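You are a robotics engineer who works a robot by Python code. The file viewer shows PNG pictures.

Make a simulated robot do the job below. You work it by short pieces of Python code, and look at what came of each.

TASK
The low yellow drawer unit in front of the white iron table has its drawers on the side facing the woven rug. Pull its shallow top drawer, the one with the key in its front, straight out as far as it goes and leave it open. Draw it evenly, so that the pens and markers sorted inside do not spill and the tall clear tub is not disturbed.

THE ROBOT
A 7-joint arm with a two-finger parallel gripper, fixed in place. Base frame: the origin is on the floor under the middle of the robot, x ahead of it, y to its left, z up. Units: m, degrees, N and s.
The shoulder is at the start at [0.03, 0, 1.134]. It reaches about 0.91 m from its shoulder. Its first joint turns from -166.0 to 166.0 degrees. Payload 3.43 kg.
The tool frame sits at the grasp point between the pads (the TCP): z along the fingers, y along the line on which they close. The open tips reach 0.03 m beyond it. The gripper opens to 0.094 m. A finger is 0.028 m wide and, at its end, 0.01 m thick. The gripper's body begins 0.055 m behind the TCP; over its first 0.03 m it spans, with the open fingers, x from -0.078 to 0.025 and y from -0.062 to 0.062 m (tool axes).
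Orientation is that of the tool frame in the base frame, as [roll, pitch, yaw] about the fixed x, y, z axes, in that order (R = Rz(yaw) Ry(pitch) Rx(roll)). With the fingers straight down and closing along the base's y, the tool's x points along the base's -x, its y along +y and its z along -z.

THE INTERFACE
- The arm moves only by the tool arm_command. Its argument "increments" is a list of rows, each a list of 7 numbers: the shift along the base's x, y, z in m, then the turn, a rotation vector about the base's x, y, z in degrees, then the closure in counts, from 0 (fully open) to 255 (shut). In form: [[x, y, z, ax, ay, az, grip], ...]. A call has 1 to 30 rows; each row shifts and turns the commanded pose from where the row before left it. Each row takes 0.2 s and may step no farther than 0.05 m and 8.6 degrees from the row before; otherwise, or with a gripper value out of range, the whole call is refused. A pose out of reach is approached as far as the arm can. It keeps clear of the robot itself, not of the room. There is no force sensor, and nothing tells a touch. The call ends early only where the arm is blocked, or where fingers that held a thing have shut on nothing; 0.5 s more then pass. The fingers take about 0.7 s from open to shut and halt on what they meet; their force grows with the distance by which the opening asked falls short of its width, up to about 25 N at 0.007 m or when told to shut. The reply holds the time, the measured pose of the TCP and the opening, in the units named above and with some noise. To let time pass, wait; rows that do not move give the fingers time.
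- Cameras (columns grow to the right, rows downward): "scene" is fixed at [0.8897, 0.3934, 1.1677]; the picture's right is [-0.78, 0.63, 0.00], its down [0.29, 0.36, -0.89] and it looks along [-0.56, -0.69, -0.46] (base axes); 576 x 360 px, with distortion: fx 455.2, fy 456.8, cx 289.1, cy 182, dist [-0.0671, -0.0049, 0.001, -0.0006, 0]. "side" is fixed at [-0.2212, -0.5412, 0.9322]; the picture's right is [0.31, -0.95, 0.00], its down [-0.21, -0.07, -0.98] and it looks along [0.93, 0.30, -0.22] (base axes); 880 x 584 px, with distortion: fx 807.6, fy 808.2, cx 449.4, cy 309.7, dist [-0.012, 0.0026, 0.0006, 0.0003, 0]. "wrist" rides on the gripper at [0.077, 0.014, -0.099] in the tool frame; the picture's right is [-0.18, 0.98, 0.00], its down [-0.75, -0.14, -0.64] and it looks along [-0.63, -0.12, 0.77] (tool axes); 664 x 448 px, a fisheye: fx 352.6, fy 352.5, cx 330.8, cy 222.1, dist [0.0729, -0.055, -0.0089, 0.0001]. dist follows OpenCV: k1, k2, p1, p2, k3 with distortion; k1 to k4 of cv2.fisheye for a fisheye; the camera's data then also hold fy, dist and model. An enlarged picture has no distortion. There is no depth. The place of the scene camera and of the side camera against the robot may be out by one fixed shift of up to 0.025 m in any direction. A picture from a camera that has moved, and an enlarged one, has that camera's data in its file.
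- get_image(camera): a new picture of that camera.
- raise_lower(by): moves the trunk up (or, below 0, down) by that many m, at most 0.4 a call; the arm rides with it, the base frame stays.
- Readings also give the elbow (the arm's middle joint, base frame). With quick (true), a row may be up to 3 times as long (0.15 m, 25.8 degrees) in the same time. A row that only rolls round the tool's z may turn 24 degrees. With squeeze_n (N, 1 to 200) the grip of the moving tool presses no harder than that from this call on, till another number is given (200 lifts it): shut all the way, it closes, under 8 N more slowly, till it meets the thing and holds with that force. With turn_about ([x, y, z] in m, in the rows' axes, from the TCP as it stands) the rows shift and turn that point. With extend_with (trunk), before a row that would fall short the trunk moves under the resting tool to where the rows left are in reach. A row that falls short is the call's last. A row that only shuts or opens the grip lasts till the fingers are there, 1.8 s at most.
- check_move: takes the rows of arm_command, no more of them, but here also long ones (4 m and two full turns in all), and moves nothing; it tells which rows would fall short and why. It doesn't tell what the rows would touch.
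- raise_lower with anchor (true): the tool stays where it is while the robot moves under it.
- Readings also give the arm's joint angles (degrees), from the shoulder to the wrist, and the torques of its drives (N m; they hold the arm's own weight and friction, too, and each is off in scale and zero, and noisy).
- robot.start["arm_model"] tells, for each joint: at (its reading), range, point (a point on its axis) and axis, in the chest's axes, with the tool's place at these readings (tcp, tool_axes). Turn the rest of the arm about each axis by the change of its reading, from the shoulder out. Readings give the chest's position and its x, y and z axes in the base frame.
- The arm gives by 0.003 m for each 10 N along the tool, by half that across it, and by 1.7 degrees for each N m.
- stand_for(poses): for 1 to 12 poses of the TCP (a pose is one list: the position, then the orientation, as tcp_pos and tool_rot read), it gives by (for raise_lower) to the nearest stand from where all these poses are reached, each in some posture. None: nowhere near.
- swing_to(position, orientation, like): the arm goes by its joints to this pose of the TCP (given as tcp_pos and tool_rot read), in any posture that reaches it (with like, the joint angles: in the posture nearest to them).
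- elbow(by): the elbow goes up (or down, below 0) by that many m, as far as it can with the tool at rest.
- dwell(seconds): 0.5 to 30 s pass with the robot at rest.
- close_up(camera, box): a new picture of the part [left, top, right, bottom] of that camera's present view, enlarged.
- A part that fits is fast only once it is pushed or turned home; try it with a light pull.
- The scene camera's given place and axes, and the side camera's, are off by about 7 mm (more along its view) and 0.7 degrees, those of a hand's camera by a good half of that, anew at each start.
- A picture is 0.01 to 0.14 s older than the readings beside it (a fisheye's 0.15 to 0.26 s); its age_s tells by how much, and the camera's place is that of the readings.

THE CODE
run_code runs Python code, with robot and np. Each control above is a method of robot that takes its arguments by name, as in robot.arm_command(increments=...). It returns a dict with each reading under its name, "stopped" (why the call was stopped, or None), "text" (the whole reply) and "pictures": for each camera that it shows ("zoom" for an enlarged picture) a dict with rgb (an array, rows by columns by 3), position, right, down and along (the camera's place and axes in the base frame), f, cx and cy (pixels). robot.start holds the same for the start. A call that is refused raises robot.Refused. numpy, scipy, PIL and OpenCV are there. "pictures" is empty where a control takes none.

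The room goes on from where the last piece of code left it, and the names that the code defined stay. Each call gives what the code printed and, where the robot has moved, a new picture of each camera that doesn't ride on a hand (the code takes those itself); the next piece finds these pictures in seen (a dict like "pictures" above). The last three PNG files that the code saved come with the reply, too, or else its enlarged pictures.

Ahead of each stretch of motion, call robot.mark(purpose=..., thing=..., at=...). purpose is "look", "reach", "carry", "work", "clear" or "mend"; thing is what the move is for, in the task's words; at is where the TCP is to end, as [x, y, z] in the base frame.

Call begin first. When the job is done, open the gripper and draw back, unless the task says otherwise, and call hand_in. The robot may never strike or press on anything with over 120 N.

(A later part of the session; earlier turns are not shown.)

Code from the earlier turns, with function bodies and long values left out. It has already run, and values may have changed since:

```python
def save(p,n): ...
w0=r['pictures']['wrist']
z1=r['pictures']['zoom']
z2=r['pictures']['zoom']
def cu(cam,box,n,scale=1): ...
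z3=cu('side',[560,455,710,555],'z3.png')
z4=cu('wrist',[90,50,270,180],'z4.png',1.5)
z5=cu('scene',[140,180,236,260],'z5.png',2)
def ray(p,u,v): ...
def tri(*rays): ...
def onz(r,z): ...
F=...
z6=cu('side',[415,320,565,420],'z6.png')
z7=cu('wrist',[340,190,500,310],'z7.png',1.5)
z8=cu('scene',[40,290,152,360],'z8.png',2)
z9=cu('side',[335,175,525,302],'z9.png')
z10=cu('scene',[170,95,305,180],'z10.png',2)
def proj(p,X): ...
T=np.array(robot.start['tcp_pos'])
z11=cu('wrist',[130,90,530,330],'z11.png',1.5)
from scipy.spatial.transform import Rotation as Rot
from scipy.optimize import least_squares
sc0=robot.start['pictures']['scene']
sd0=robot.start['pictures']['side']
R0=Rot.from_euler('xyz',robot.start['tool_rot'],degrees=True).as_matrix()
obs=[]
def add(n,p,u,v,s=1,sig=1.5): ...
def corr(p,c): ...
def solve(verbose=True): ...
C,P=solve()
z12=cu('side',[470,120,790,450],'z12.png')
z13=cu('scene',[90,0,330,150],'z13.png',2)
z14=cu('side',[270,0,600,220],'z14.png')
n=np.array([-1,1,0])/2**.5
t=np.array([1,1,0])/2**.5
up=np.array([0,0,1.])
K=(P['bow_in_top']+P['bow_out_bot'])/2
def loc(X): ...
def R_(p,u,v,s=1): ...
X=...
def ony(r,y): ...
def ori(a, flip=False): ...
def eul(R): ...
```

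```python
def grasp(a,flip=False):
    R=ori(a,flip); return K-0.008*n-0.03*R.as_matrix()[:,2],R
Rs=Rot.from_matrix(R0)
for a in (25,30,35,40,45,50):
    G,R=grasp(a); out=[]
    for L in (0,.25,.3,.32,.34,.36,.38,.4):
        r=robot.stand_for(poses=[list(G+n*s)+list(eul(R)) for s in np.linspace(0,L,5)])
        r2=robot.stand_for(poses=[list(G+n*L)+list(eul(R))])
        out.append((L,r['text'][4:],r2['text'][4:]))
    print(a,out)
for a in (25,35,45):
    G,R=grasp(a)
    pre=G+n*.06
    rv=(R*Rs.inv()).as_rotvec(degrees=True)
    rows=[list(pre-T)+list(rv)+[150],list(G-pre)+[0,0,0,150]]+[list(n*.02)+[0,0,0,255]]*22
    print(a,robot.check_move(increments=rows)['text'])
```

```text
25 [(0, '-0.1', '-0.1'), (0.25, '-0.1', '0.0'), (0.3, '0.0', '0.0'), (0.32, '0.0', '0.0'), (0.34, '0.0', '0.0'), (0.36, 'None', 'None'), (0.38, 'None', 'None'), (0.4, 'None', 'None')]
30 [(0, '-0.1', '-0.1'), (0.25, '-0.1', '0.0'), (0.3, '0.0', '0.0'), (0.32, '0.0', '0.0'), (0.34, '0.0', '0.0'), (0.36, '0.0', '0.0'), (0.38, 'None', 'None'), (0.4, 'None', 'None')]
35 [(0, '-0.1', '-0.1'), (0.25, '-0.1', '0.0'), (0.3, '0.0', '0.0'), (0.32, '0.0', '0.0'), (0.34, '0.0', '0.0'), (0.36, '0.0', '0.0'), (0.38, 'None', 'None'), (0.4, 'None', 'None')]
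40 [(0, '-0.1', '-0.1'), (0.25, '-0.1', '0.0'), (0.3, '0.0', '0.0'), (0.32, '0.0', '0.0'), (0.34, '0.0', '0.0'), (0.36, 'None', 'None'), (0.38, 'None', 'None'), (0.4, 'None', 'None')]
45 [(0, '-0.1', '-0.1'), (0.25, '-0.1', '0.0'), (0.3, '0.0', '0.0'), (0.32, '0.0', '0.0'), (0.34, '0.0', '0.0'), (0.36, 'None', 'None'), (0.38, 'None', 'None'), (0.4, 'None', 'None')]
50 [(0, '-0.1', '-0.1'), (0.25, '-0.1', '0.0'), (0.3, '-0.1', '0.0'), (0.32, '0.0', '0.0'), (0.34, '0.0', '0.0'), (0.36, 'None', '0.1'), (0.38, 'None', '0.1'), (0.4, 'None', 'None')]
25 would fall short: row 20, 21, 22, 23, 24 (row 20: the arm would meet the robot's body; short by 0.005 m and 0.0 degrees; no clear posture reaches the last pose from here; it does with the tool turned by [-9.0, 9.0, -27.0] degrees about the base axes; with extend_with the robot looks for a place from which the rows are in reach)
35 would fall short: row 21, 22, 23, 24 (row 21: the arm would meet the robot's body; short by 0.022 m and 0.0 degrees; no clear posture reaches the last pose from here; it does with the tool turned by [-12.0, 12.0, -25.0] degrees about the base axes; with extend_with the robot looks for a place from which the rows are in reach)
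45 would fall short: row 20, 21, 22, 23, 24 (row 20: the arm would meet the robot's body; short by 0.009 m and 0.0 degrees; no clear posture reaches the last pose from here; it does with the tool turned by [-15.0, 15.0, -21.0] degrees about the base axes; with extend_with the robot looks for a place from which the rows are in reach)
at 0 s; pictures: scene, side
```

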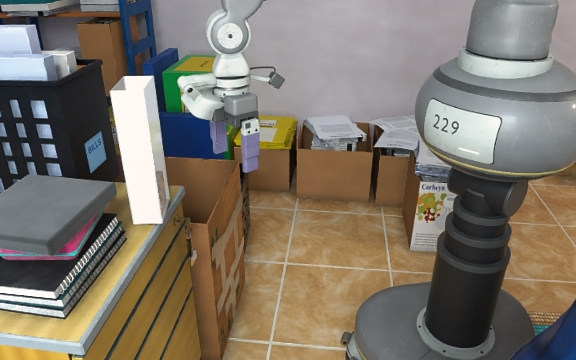

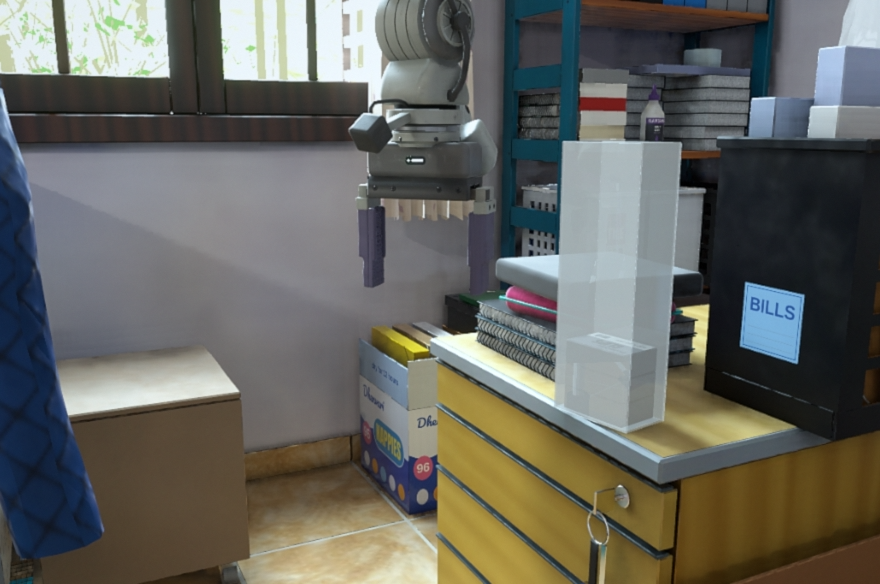

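```python
G,RG=grasp(35); zt=RG.as_matrix()[:,2]
pre=G+n*.04+up*.008
def mj(s): s=np.clip(s,0,1); return s**3*(10-15*s+6*s*s)
def sm(s): s=np.clip(s,0,1); return s*s*(3-2*s)
N=16
rv=(RG*Rs.inv()).as_rotvec()
ctrl=pre+n*.09+up*.04
path=[];rots=[]
for i in range(N+1):
    s=sm(i/N); path.append((1-s)**2*T+2*s*(1-s)*ctrl+s*s*pre); rots.append(sm(i/(N-2)))
rows=[list(path[i+1]-path[i])+list(np.degrees(rv*(rots[i+1]-rots[i])))+[int(170*min(1,(i+1)/8))] for i in range(N)]
hull=np.array([[x,y,z] for x,z in[(-.078,-.055),(-.11,-.11),(-.11,-.155),(.11,-.1),(-.05,-.24),(.05,-.24)] for y in(-.05,0,.05)]+[[x,y,.03] for x in(-.014,.014) for y in(-.057,.057)])
for p_,r_ in list(zip(path,rots))+[(G,1)]:
    W=(Rot.from_rotvec(rv*r_)*Rs).apply(hull)+p_
    L=np.array([loc(w) for w in W]); L=L[L[:,2]>.6]
    print(loc(p_),L[np.argmin(L[:,0])])
print(max(np.linalg.norm(r[:3]) for r in rows),max(np.linalg.norm(r[3:6]) for r in rows))
print(robot.check_move(increments=rows+[list(G-pre)+[0,0,0,170]]+[list(n*.03)+[0,0,0,255]]*13)['text'])
```

```text
[0.1494 0.0919 0.8063] [0.0361 0.1342 0.9612]
[0.1493 0.0899 0.8024] [0.0371 0.1304 0.9141]
[0.149  0.0842 0.7916] [0.0398 0.1197 0.9079]
[0.1481 0.0757 0.7754] [0.0444 0.1036 0.8985]
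[0.1464 0.0654 0.7553] [0.0506 0.0837 0.8864]
[0.1434 0.0542 0.7329] [0.0582 0.0616 0.8722]
[0.1389 0.043  0.7098] [0.0668 0.039  0.8564]
[0.1327 0.0324 0.6872] [0.0758 0.0175 0.8396]
[0.1248 0.023  0.6661] [ 0.0792 -0.0063  0.7592]
[0.1154 0.0152 0.6473] [ 0.0734 -0.0347  0.6375]
[0.1048 0.0092 0.6314] [ 0.0656 -0.0431  0.6232]
[0.0936 0.0049 0.6184] [ 0.0569 -0.0494  0.6114]
[0.0826 0.0022 0.6084] [ 0.048  -0.0535  0.6022]
[0.0724 0.0008 0.6012] [ 0.071  -0.0487  0.6969]
[0.0641 0.0002 0.5963] [0.0645 0.0002 0.6918]
[0.0586 0.     0.5936] [0.0589 0.     0.689 ]
[ 0.0566 -0.      0.5927] [0.0569 0.     0.6881]
[ 0.0166 -0.      0.5847] [ 0.0169 -0.05    0.6801]
0.02613610498827026 7.445054236065347
would fall short: row 30 (row 30: the arm would meet the robot's body; short by 0.03 m and 0.0 degrees; no clear posture reaches the last pose from here; it does with the tool turned by [-6.0, 6.0, -12.0] degrees about the base axes; with extend_with the robot looks for a place from which the rows are in reach)
at 0 s; pictures: scene, side
```

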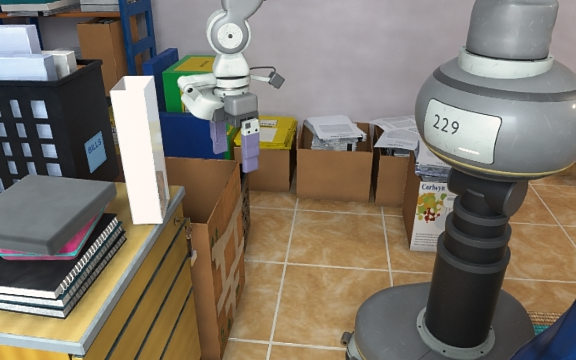

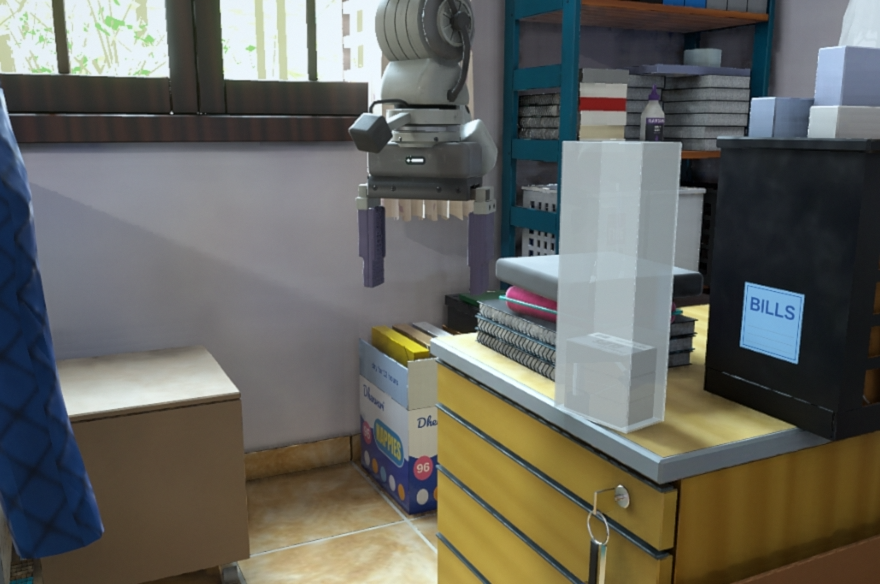

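```python
robot.mark(purpose='reach',thing='key in the front of the top drawer',at=G.tolist())
rows=[[float(v) for v in r[:6]]+[int(r[6])] for r in rows]
r1=robot.arm_command(increments=rows); print(r1['text']); print(pre,eul(RG))
cmd=pre.copy()
def Rof(r): return Rot.from_euler('xyz',r['tool_rot'],degrees=True).as_matrix()
w1=robot.get_image(camera='wrist')['pictures']['wrist']; w1['cam']='wrist'; w1['R']=Rof(r1); save(w1,'w1.png')
u,v=proj(corr(w1,C),K); print(u,v)
z15=cu('wrist',[int(u-70),int(v-60),int(u+70),int(v+80)],'z15.png',1.5); z15['cam']='wrist'; z15['R']=Rof(r1)
z16=cu('side',[510,440,660,540],'z16.png'); z16['cam']='side'
for k in F: print(k,proj(corr(z15,C),P[k])*1.5,proj(corr(z16,C),P[k]))
```

```text
clock: 4.5
tcp_pos: [0.4633, -0.4104, 0.5919]
tool_rot: [-179.7, 55.1, 135.5]
finger_gap: 0.0319
joint angles: [51.5, 99.0, 10.6, 77.5, -1.0, -51.8, -13.1]
joint torques: [1.68, -16.15, 2.37, -1.89, -0.1, -1.27, 0.14]
elbow: [0.2559, -0.2749, 1.0402]
joints allow a turn about the tool's z of: [230.0, -230.0]
trunk travel left (down, up): [-0.144, 0.446]
chest position: [0.0106, -0.0178, 1.1377]
chest axes: [[1.0, 0.0001, -0.0087], [0.0, 0.9999, 0.0149], [0.0087, -0.0149, 0.9999]]
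[ 0.465  -0.4125  0.5927] [-180.   55.  135.]
343.3177537145573 155.1341535800861
z15.png (664, 664, 3) {'position': array([ 0.3841, -0.3126,  0.5853]), 'right': array([0.7663, 0.6249, 0.1491]), 'down': array([-0.1639, -0.034 ,  0.9859]), 'along': array([ 0.6212, -0.7799,  0.0763]), 'f': 1593.0, 'cx': 272.8, 'cy': 604.8, 'age_s': 0.171}
z16.png (580, 880, 3) {'position': array([-0.2212, -0.5412,  0.9322]), 'right': array([ 0.3093, -0.951 ,  0.    ]), 'down': array([-0.2051, -0.0667, -0.9765]), 'along': array([ 0.9286,  0.302 , -0.2157]), 'f': 4679.4, 'cx': -346.4, 'cy': -754.5, 'age_s': 0.034}
lock [505.1705 475.6537] [671.8736 327.4452]
bow_out_top [500.5457 606.7944] [501.5436 302.612 ]
bow_out_bot [459.2271 266.8255] [496.769  431.2572]
bow_in_top [525.9    607.1303] [612.8106 276.7365]
topcorner [ -10.0415 1284.7073] [894.7497 100.743 ]
at 4 s; pictures: scene, side, w1.png, z15.png, z16.png
```

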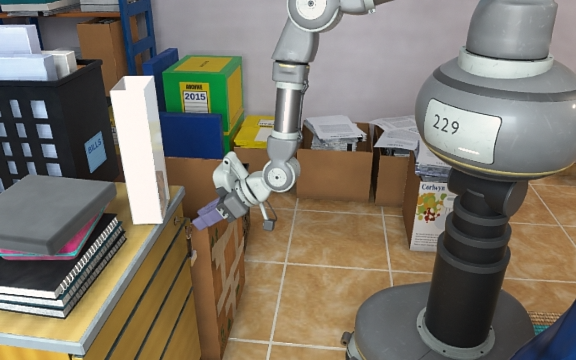

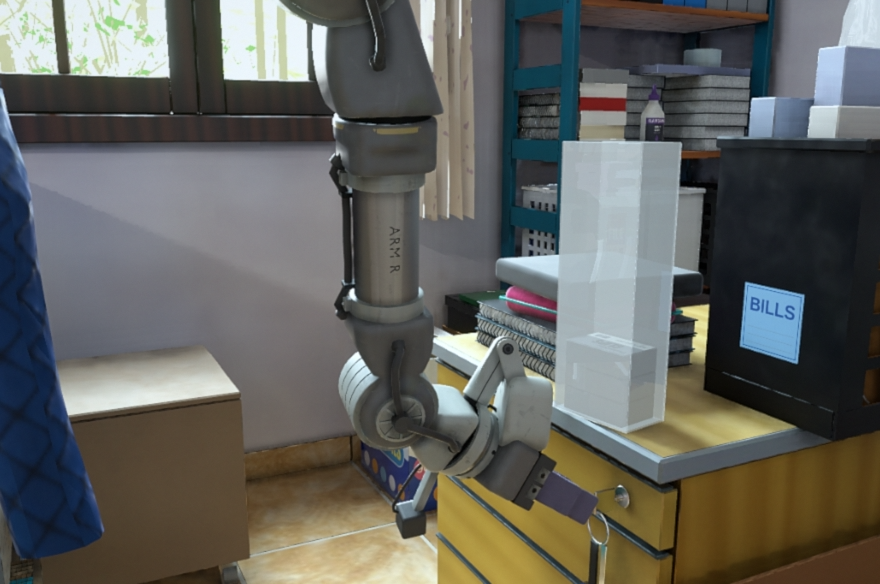

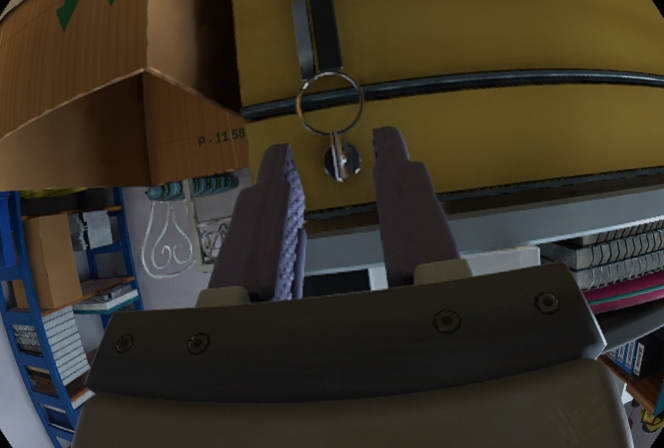

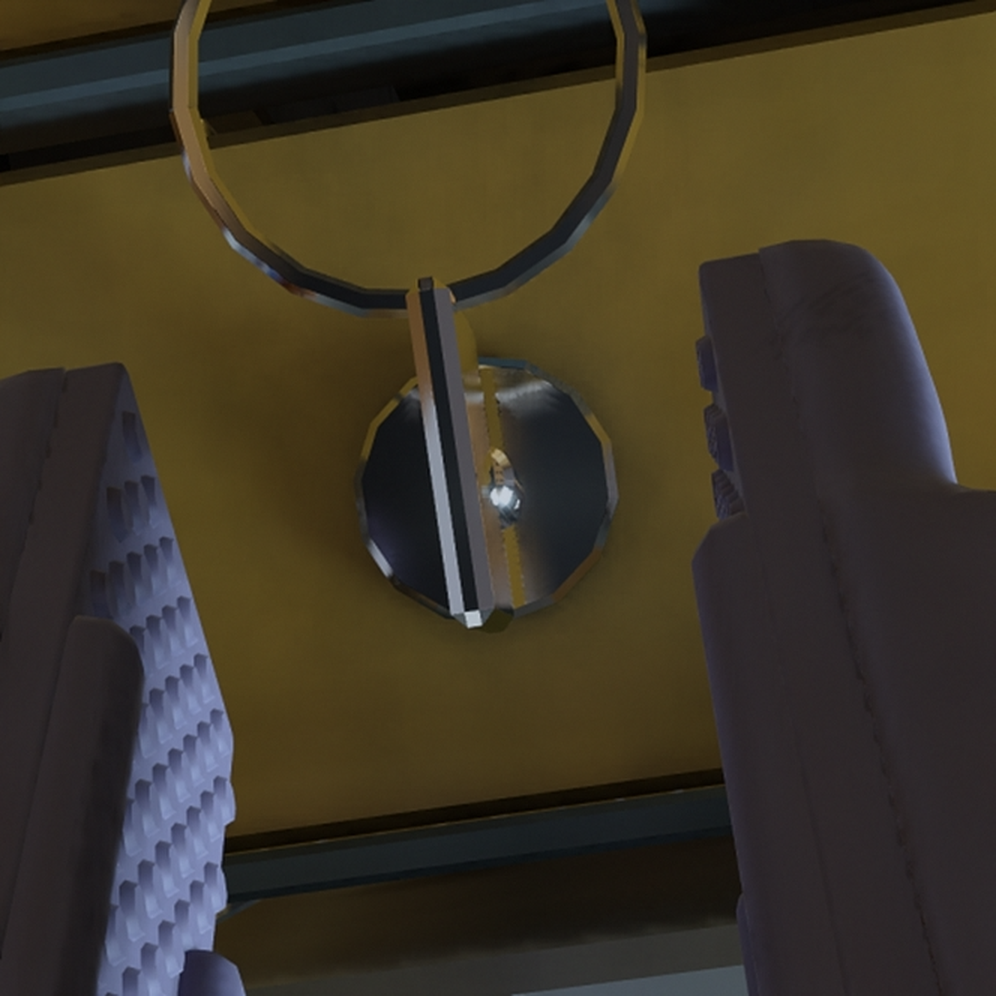

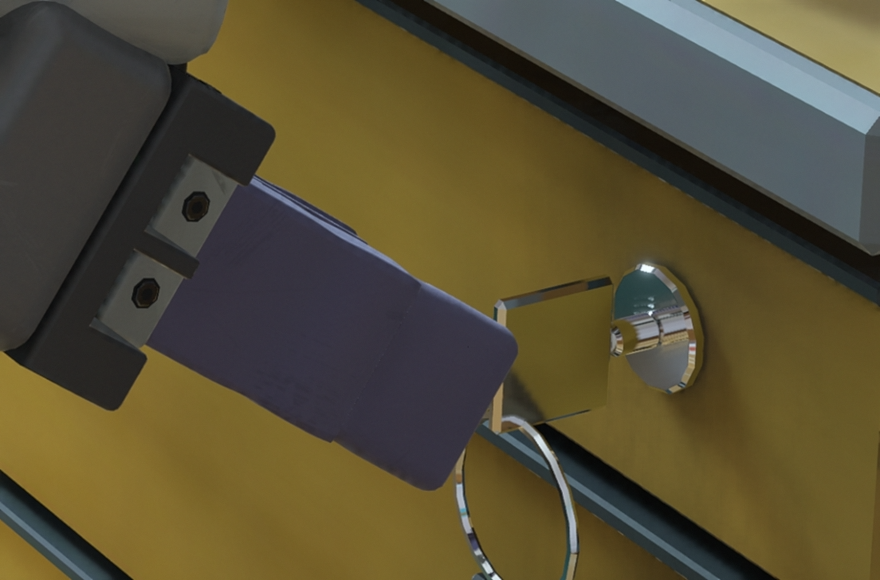

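```python
T1=np.array(r1['tcp_pos']);R1=Rof(r1)
for sy in(-1,1):
  for sx in (-1,1):
    X=T1+R1@np.array([sx*.0135,sy*(.016+C[22]),.03]); X2=T1+R1@np.array([sx*.0135,sy*.024,.03])
    print(sy,sx,proj(corr(z15,C),X)*1.5,proj(corr(z16,C),X),proj(corr(z16,C),X2),loc(X))
add('lock',z15,488,490,1.5,3);add('bow_out_top',z15,473,622,1.5,3);add('bow_out_bot',z15,426,281,1.5,3)
add('box',w1,145,69,1,2)
C2,P2=solve()
for k in F: print(k,loc(P2[k]))
print(loc(T1),loc(cmd))
for i in range(4):
    r=robot.get_image(camera='wrist'); print(r['text'][:200], r['pictures']['wrist']['position'])
for a,b in [('topcorner','farcorner'),('s2near','s2far'),('s3near','s3far'),('lock','bow_out_top')]:
    d=P2[b]-P2[a]; print(a,b,np.linalg.norm(d[:2]),np.degrees(np.arctan2(d[1],d[0])))
z17=cu('scene',[150,180,246,240],'z17.png',2); z17['cam']='scene'
for sx in (-1,1):
    print(proj(corr(z17,C2),T1+R1@np.array([sx*.0135,.024,.03]))*2,proj(corr(z17,C2),T1+R1@np.array([sx*.0135,-.0165,.03]))*2)
```

```text
-1 -1 [260.2507 732.848 ] [488.194  322.8731] [515.6672 340.529 ] [ 0.0269 -0.0163  0.5859]
-1 1 [156.5057 359.6665] [405.6654 468.7882] [432.5214 487.7186] [ 0.0423 -0.0165  0.5637]
1 -1 [776.0832 654.3989] [367.1188 245.0633] [342.049 228.952] [0.027  0.0171 0.5858]
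1 1 [734.7501 260.2997] [287.3252 385.3718] [262.8246 368.1017] [0.0425 0.017  0.5636]
cost 12.701362062435724 
 [[-0.0132  0.0023 -0.014 ]
 [-0.0046  0.003   0.0057]
 [-0.003   0.0029  0.0023]
 [ 0.0022 -0.0025 -0.0083]
 [ 0.0053  0.0011  0.0004]
 [-0.0024 -0.0035  0.0014]
 [ 0.0054  0.0004  0.001 ]
 [ 0.0012  0.001   0.0004]]
bow_in_top [ 0.5117 -0.4618  0.5793] [0.0011 0.0011 0.0009]
bow_out_bot [ 0.4949 -0.4457  0.5562] [0.0008 0.001  0.0006]
bow_out_top [ 0.4944 -0.4455  0.5801] [0.0007 0.0009 0.0006]
box [ 0.421  -0.5025  0.5039] [0.0009 0.0024 0.0017]
farcorner [ 0.8232 -0.167   0.6304] [0.0024 0.0017 0.0009]
floor [1.4326 0.1192 0.0003] [0.0068 0.0042 0.002 ]
lock [ 0.5202 -0.4712  0.5678] [0.0008 0.001  0.0006]
s2far [ 0.8188 -0.1685  0.5298] [0.0029 0.0016 0.0014]
s2near [ 0.4796 -0.5078  0.5298] [0.0011 0.0014 0.0013]
s3far [ 0.82   -0.1681  0.4329] [0.0031 0.0018 0.0019]
s3near [ 0.4795 -0.5089  0.4329] [0.0011 0.002  0.0019]
s4far [ 0.8189 -0.1686  0.3237] [0.003  0.0018 0.0023]
topcorner [ 0.4789 -0.5074  0.6304] [0.0008 0.001  0.0008]
[('lock', 'scene', [-1.7, -0.3])]
lock [-0.0239 -0.0025  0.5678]
bow_out_top [ 0.0125 -0.0025  0.5801]
bow_out_bot [ 0.0119 -0.0023  0.5562]
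bow_in_top [-0.0113 -0.0018  0.5793]
topcorner [-0.0204 -0.0573  0.6304]
[0.0593 0.0003 0.5919] [ 0.0566 -0.      0.5927]
taken [ 0.3841 -0.3126  0.5853]
taken [ 0.3841 -0.3126  0.5853]
taken [ 0.3841 -0.3126  0.5853]
taken [ 0.3841 -0.3126  0.5853]
topcorner farcorner 0.4841464469956834 44.68056217247808
s2near s2far 0.4798061632610871 45.00736168300423
s3near s3far 0.48175143915477536 45.01896289359286
lock bow_out_top 0.03640125404961867 135.07134345680714
z17.png (358, 576, 3) {'position': array([0.8897, 0.3934, 1.1677]), 'right': array([-0.7776,  0.6287,  0.    ]), 'down': array([ 0.2915,  0.3605, -0.886 ]), 'along': array([-0.5571, -0.689 , -0.4636]), 'f': 2706.3, 'cx': 832.3, 'cy': 12.2, 'age_s': 0.021}
[510.6649 500.3039] [570.2499 388.04  ]
[600.6287 602.4892] [656.721  487.7771]
at 4 s; pictures: z17.png
```

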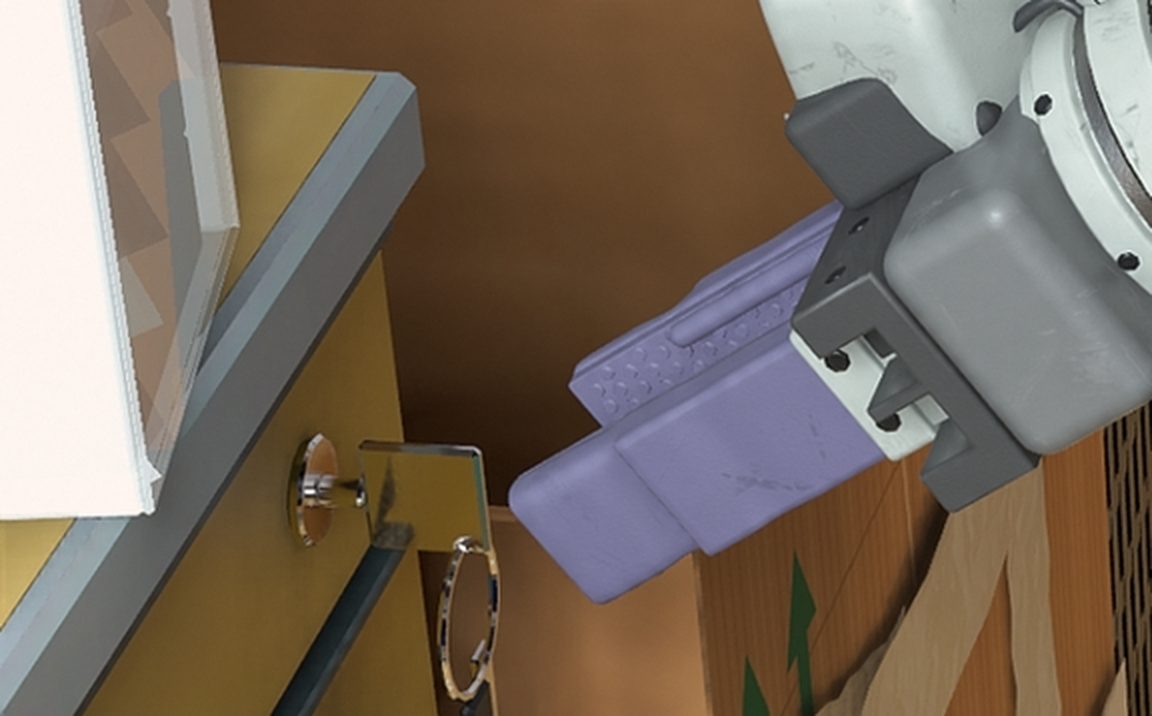

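```python
def line(d,N,g,prof=sm):
    return [[float(v) for v in d*(prof((i+1)/N)-prof(i/N))]+[0,0,0,int(g)] for i in range(N)]
d=-n*.0415-up*.0067
robot.mark(purpose='reach',thing='key in the front of the top drawer',at=(cmd+d).tolist())
r2=robot.arm_command(increments=line(d,6,195)); cmd=cmd+d; print(r2['text']); print(loc(r2['tcp_pos']),loc(cmd))
z18=cu('scene',[140,165,236,245],'z18.png',2)
z19=cu('side',[530,440,680,540],'z19.png')
z20=cu('wrist',[260,70,420,230],'z20.png')
```

```text
clock: 6.2
tcp_pos: [0.4938, -0.4419, 0.5842]
tool_rot: [-179.6, 54.9, 135.2]
finger_gap: 0.0227
joint angles: [50.1, 101.9, 10.6, 66.1, 0.4, -43.5, -13.2]
joint torques: [1.1, -15.47, 2.5, -4.05, -0.17, -1.1, 0.05]
elbow: [0.2575, -0.2628, 1.0253]
joints allow a turn about the tool's z of: [230.0, -230.0]
trunk travel left (down, up): [-0.144, 0.446]
chest position: [0.0106, -0.0179, 1.1377]
chest axes: [[1.0, 0.0001, -0.0087], [0.0, 0.9999, 0.015], [0.0087, -0.015, 0.9998]]
[ 0.0155 -0.0004  0.5842] [0.0151 0.     0.586 ]
z18.png (358, 576, 3) {'position': array([0.8897, 0.3934, 1.1677]), 'right': array([-0.7776,  0.6287,  0.    ]), 'down': array([ 0.2915,  0.3605, -0.886 ]), 'along': array([-0.5571, -0.689 , -0.4636]), 'f': 2031.8, 'cx': 742.0, 'cy': 76.2, 'age_s': 0.036}
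z19.png (580, 880, 3) {'position': array([-0.2212, -0.5412,  0.9322]), 'right': array([ 0.3093, -0.951 ,  0.    ]), 'down': array([-0.2051, -0.0667, -0.9765]), 'along': array([ 0.9286,  0.302 , -0.2157]), 'f': 4679.4, 'cx': -462.5, 'cy': -754.5, 'age_s': 0.049}
z20.png (664, 664, 3) {'position': array([ 0.4149, -0.3398,  0.5779]), 'right': array([0.7738, 0.6166, 0.1457]), 'down': array([-0.1601, -0.0321,  0.9866]), 'along': array([ 0.6129, -0.7867,  0.0739]), 'f': 1364.7, 'cx': 292.5, 'cy': 632.7, 'age_s': 0.186}
at 6 s; pictures: scene, side, z18.png, z19.png, z20.png
```

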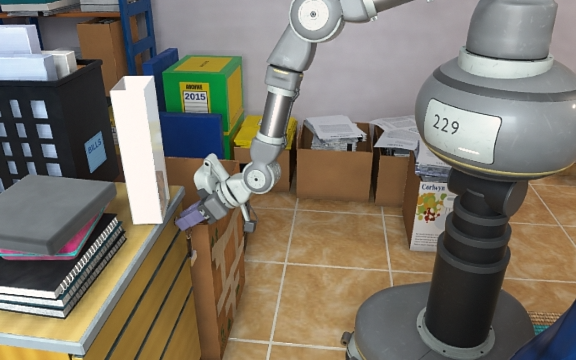

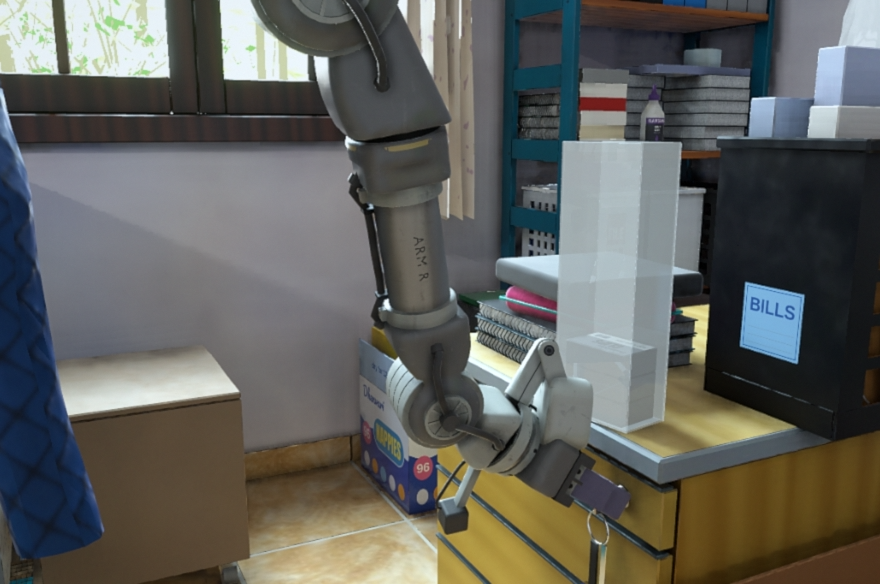

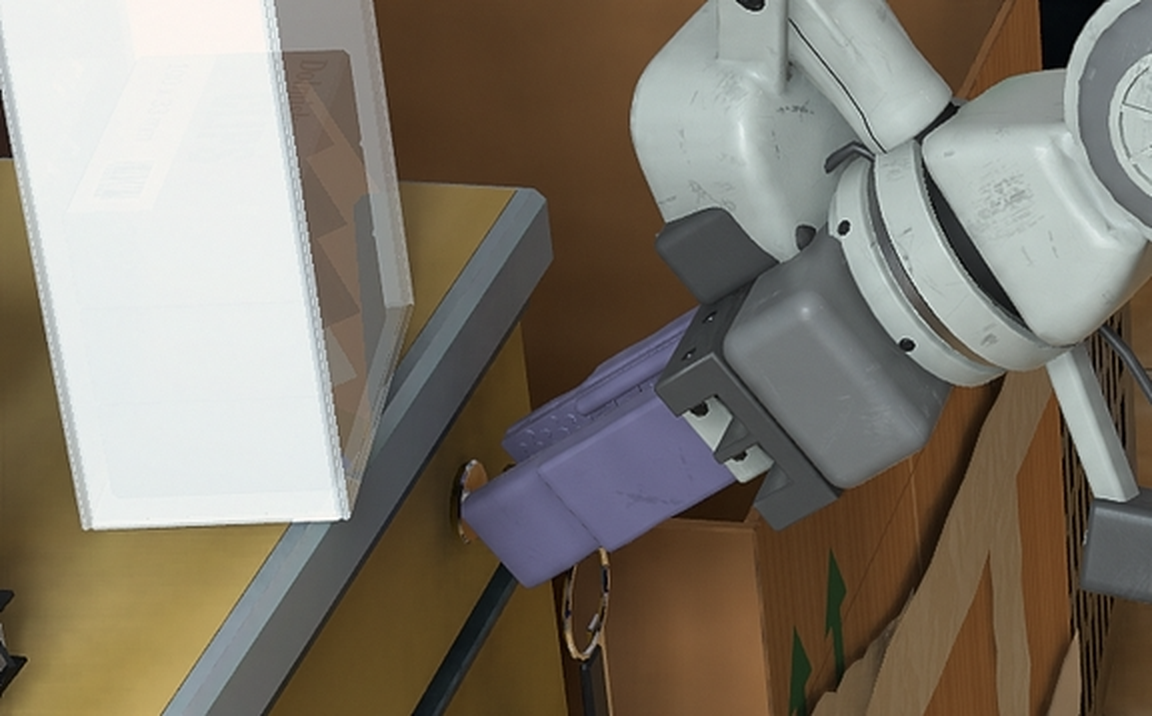

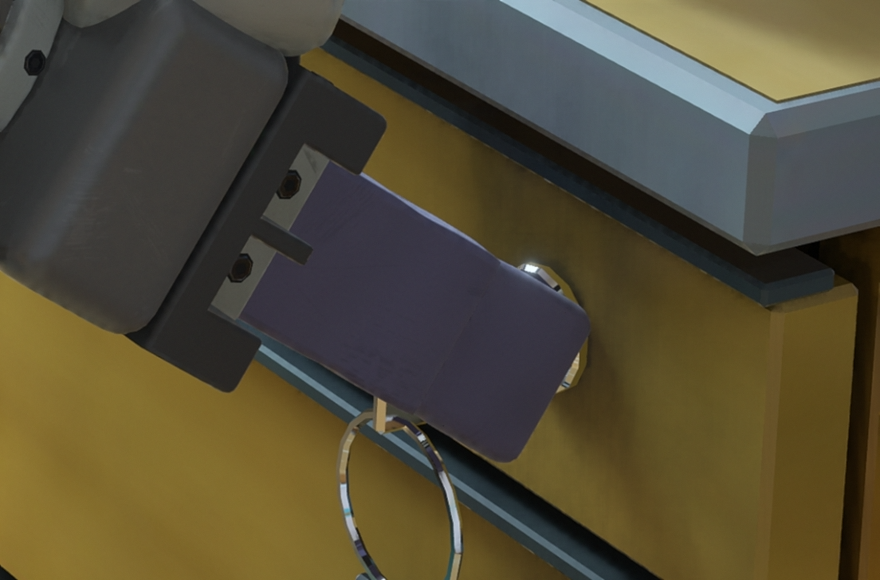

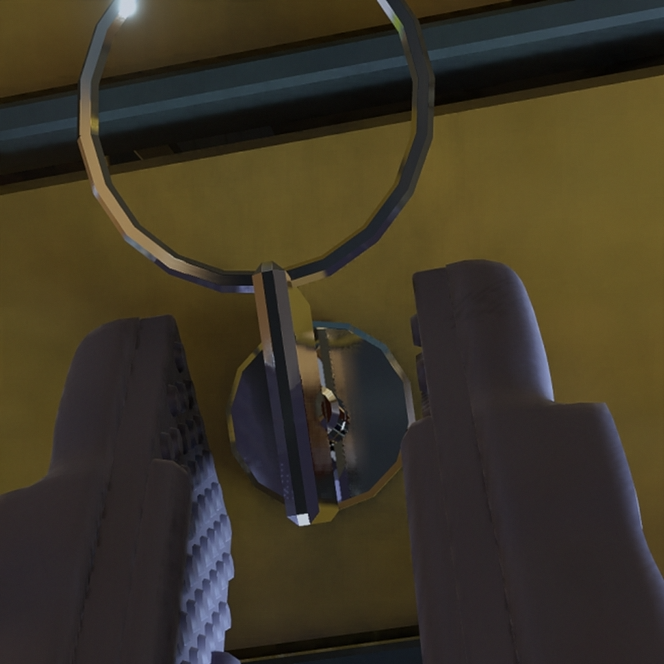

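```python
r3=robot.arm_command(increments=[[0,0,0,0,0,0,255]]); print(r3['text']); print(loc(r3['tcp_pos']),loc(cmd))
z21=cu('scene',[140,165,236,245],'z21.png',2)
z22=cu('wrist',[260,70,420,230],'z22.png')
```

```text
clock: 7.2
tcp_pos: [0.4933, -0.4414, 0.5844]
tool_rot: [-179.9, 54.8, 135.0]
finger_gap: 0.0027
joint angles: [50.3, 101.8, 10.6, 66.3, -0.1, -43.3, -13.0]
joint torques: [-1.01, -15.75, 3.25, -3.74, -0.4, -1.29, 0.23]
elbow: [0.2581, -0.266, 1.0247]
joints allow a turn about the tool's z of: [230.0, -230.0]
trunk travel left (down, up): [-0.144, 0.446]
chest position: [0.0102, -0.0177, 1.1377]
chest axes: [[1.0, 0.0, -0.0084], [0.0002, 0.9999, 0.0148], [0.0084, -0.0148, 0.9999]]
[ 0.0162 -0.0004  0.5844] [0.0151 0.     0.586 ]
z21.png (358, 576, 3) {'position': array([0.8897, 0.3934, 1.1677]), 'right': array([-0.7776,  0.6287,  0.    ]), 'down': array([ 0.2915,  0.3605, -0.886 ]), 'along': array([-0.5571, -0.689 , -0.4636]), 'f': 2031.8, 'cx': 742.0, 'cy': 76.2, 'age_s': 0.018}
z22.png (664, 664, 3) {'position': array([ 0.4146, -0.3412,  0.5785]), 'right': array([0.7705, 0.62  , 0.1483]), 'down': array([-0.1623, -0.0341,  0.9861]), 'along': array([ 0.6164, -0.784 ,  0.0744]), 'f': 1364.7, 'cx': 292.5, 'cy': 632.7, 'age_s': 0.168}
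at 7 s; pictures: scene, side, z21.png, z22.png
```

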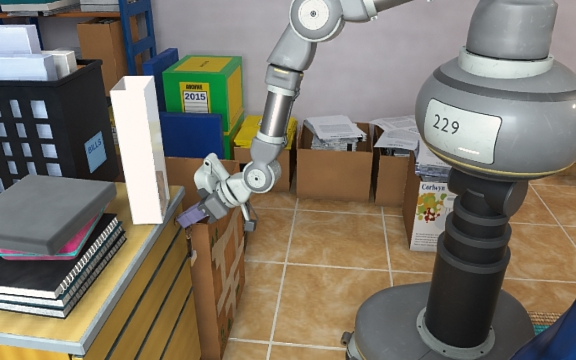

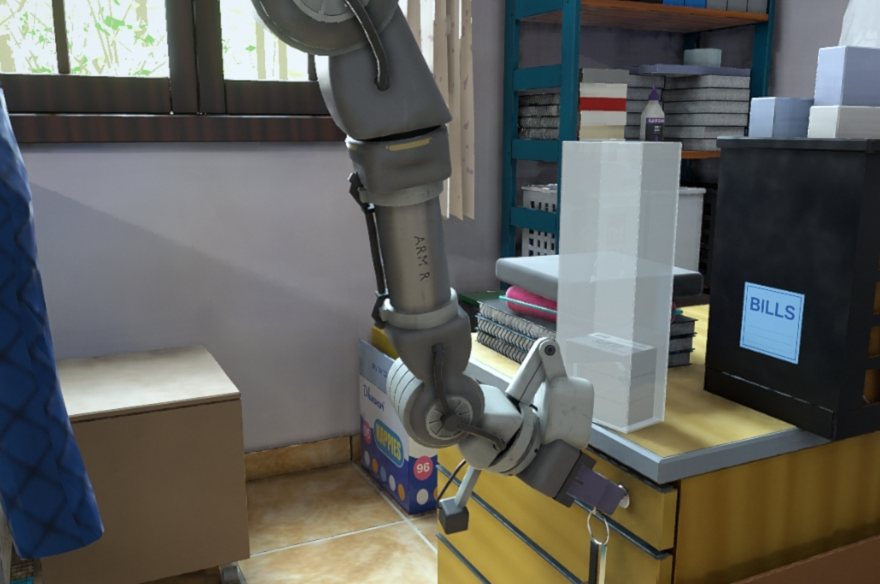

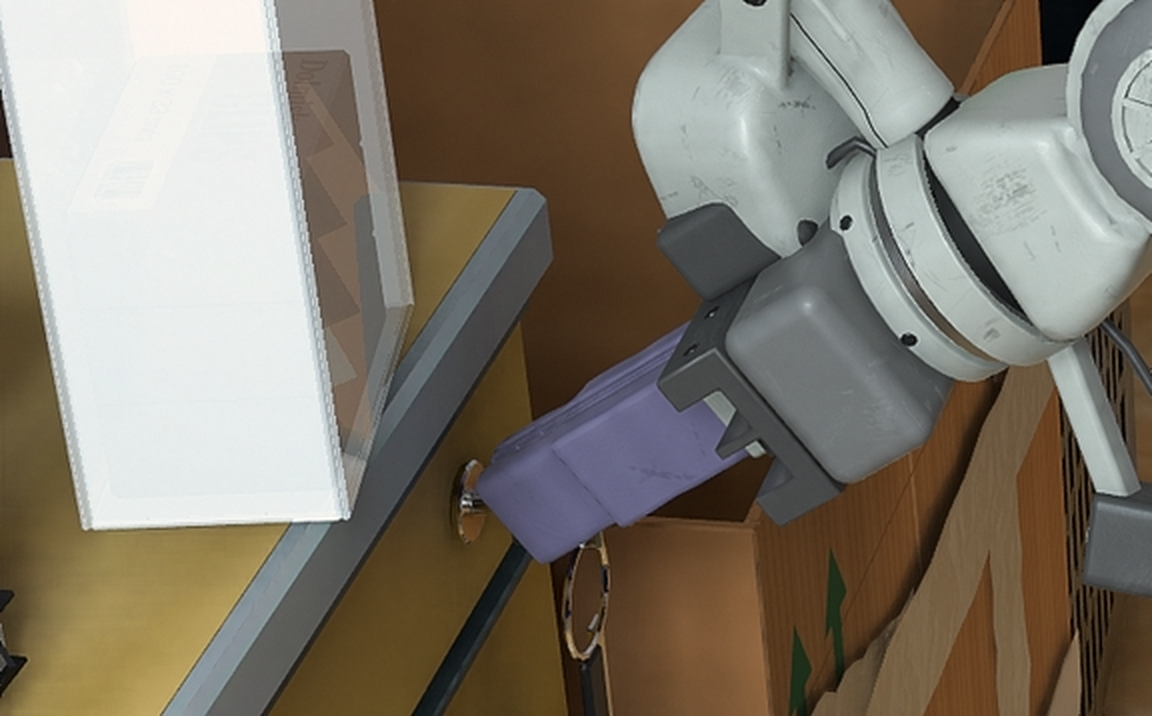

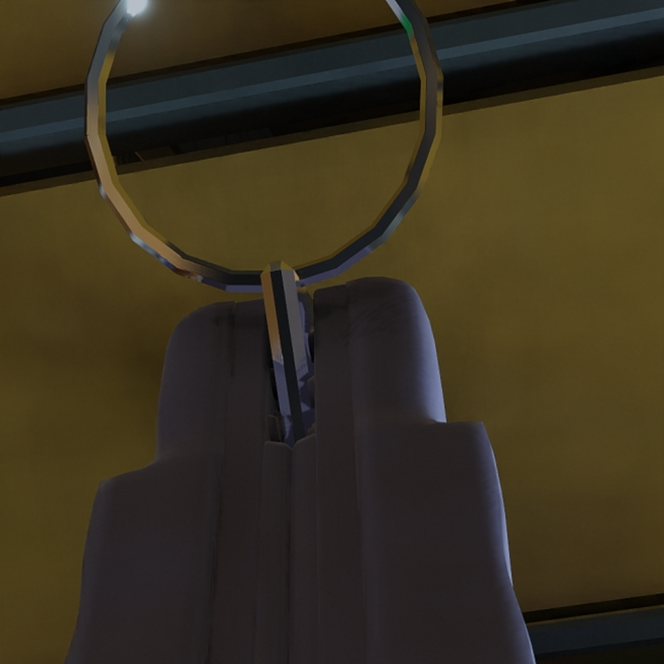

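```python
AM=robot.start['arm_model']
def fk(r):
    q=np.array(r['joint angles']); A=np.array(r['chest axes']).T; c=np.array(r['chest position'])
    Rm=np.eye(3); tt=np.zeros(3); pts=[];axs=[]
    for i in range(7):
        p=np.array(AM['point'][i]);a=np.array(AM['axis'][i]); a=a/np.linalg.norm(a)
        pts.append(c+A@(Rm@p+tt));axs.append(A@Rm@a)
        Ri=Rot.from_rotvec(a*np.radians(q[i]-AM['at'][i])).as_matrix()
        tt=Rm@(p-Ri@p)+tt; Rm=Rm@Ri
    X=c+A@(Rm@np.array(AM['tcp'])+tt)
    return X,np.array(pts),np.array(axs)
log=[]
def rep(r):
    X,pts,axs=fk(r); J=np.cross(axs,X+zt*.02-pts)
    print('stopped',r['stopped'],'meas',loc(r['tcp_pos']),'cmd',loc(cmd),'gap',r['finger_gap'],'rot',r['tool_rot'],'\n tq',r['joint torques'],'Jn',J@n,'\n q',r['joint angles'],'chest',r['chest position'])
    log.append((cmd.copy(),r))
cmd0=cmd.copy()
robot.mark(purpose='work',thing='shallow top drawer of the yellow drawer unit',at=(cmd+n*.3).tolist())
d=n*.03-t*.0004
r4=robot.arm_command(increments=line(d,8,255)); cmd=cmd+d; rep(r4)
z23=cu('scene',[140,165,236,245],'z23.png',2)
z24=cu('wrist',[260,70,420,230],'z24.png')
```

```text
stopped None meas [ 0.0468 -0.0011  0.5856] cmd [ 0.0451 -0.0004  0.586 ] gap 0.0027 rot [-180.0, 55.2, 135.0] 
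 tq [0.16, -14.17, 3.5, -1.14, -0.18, -0.29, 0.17] Jn [-0.0172  0.5496 -0.0695  0.4458  0.0232  0.1221 -0.    ] 
 q [52.0, 100.7, 11.6, 73.4, -1.2, -49.4, -13.9] chest [0.0105, -0.0179, 1.1378]
z23.png (358, 576, 3) {'position': array([0.8897, 0.3934, 1.1677]), 'right': array([-0.7776,  0.6287,  0.    ]), 'down': array([ 0.2915,  0.3605, -0.886 ]), 'along': array([-0.5571, -0.689 , -0.4636]), 'f': 2031.8, 'cx': 742.0, 'cy': 76.2, 'age_s': 0.027}
z24.png (664, 664, 3) {'position': array([ 0.3943, -0.3202,  0.5793]), 'right': array([0.7695, 0.6208, 0.1502]), 'down': array([-0.1675, -0.0307,  0.9854]), 'along': array([ 0.6164, -0.7834,  0.0804]), 'f': 1364.7, 'cx': 292.5, 'cy': 632.7, 'age_s': 0.176}
at 9 s; pictures: scene, side, z23.png, z24.png
```

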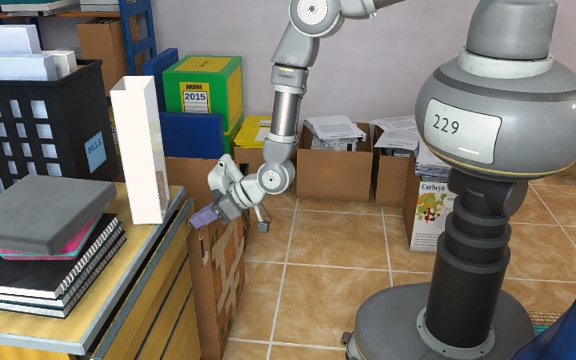

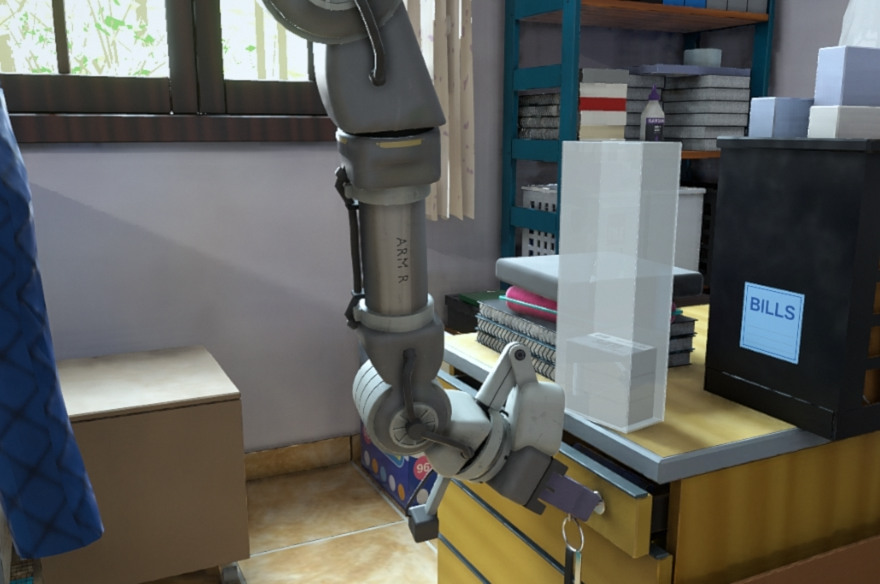

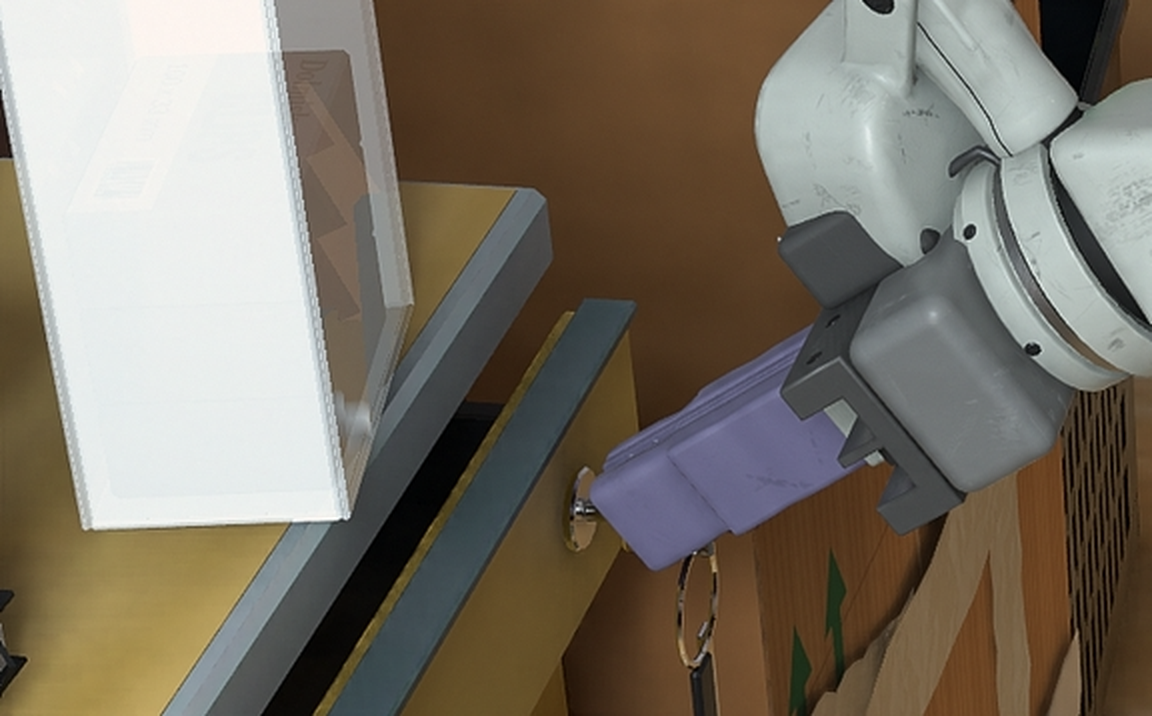

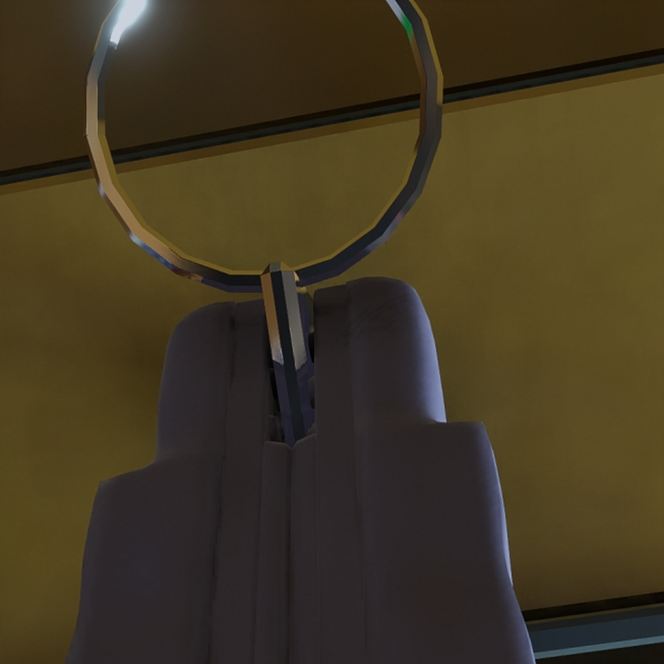

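```python
def trap(d,N,g,ramp=3):
    w=np.minimum(1,np.minimum((np.arange(N)+.5)/ramp,(N-np.arange(N)-.5)/ramp)); w/=w.sum()
    return [[float(v) for v in d*k]+[0,0,0,int(g)] for k in w]
d=n*.15
r5=robot.arm_command(increments=trap(d,21,255)); cmd=cmd+d; rep(r5)
z25=cu('scene',[60,170,364,360],'z25.png',2)
z26=cu('wrist',[260,70,420,230],'z26.png')
z27=cu('side',[430,400,706,584],'z27.png')
```

```text
stopped None meas [ 0.197  -0.001   0.5852] cmd [ 0.1951 -0.0004  0.586 ] gap 0.0027 rot [-179.9, 55.2, 135.0] 
 tq [-0.51, -11.33, 3.41, 0.73, -0.39, -0.52, 0.11] Jn [-0.0177  0.5482 -0.0915  0.4463  0.028   0.1222 -0.    ] 
 q [54.3, 101.0, 9.7, 98.8, -3.8, -74.8, -13.3] chest [0.0106, -0.018, 1.1375]
z25.png (358, 576, 3) {'position': array([0.8897, 0.3934, 1.1677]), 'right': array([-0.7776,  0.6287,  0.    ]), 'down': array([ 0.2915,  0.3605, -0.886 ]), 'along': array([-0.5571, -0.689 , -0.4636]), 'f': 837.9, 'cx': 434.9, 'cy': 22.6, 'age_s': 0.039}
z26.png (664, 664, 3) {'position': array([ 0.2866, -0.214 ,  0.5776]), 'right': array([0.7698, 0.6198, 0.152 ]), 'down': array([-0.169 , -0.0317,  0.9851]), 'along': array([ 0.6154, -0.7841,  0.0803]), 'f': 1364.7, 'cx': 292.5, 'cy': 632.7, 'age_s': 0.189}
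z27.png (580, 880, 3) {'position': array([-0.2212, -0.5412,  0.9322]), 'right': array([ 0.3093, -0.951 ,  0.    ]), 'down': array([-0.2051, -0.0667, -0.9765]), 'along': array([ 0.9286,  0.302 , -0.2157]), 'f': 2542.9, 'cx': 65.8, 'cy': -284.2, 'age_s': 0.019}
at 14 s; pictures: scene, side, z25.png, z26.png, z27.png
```

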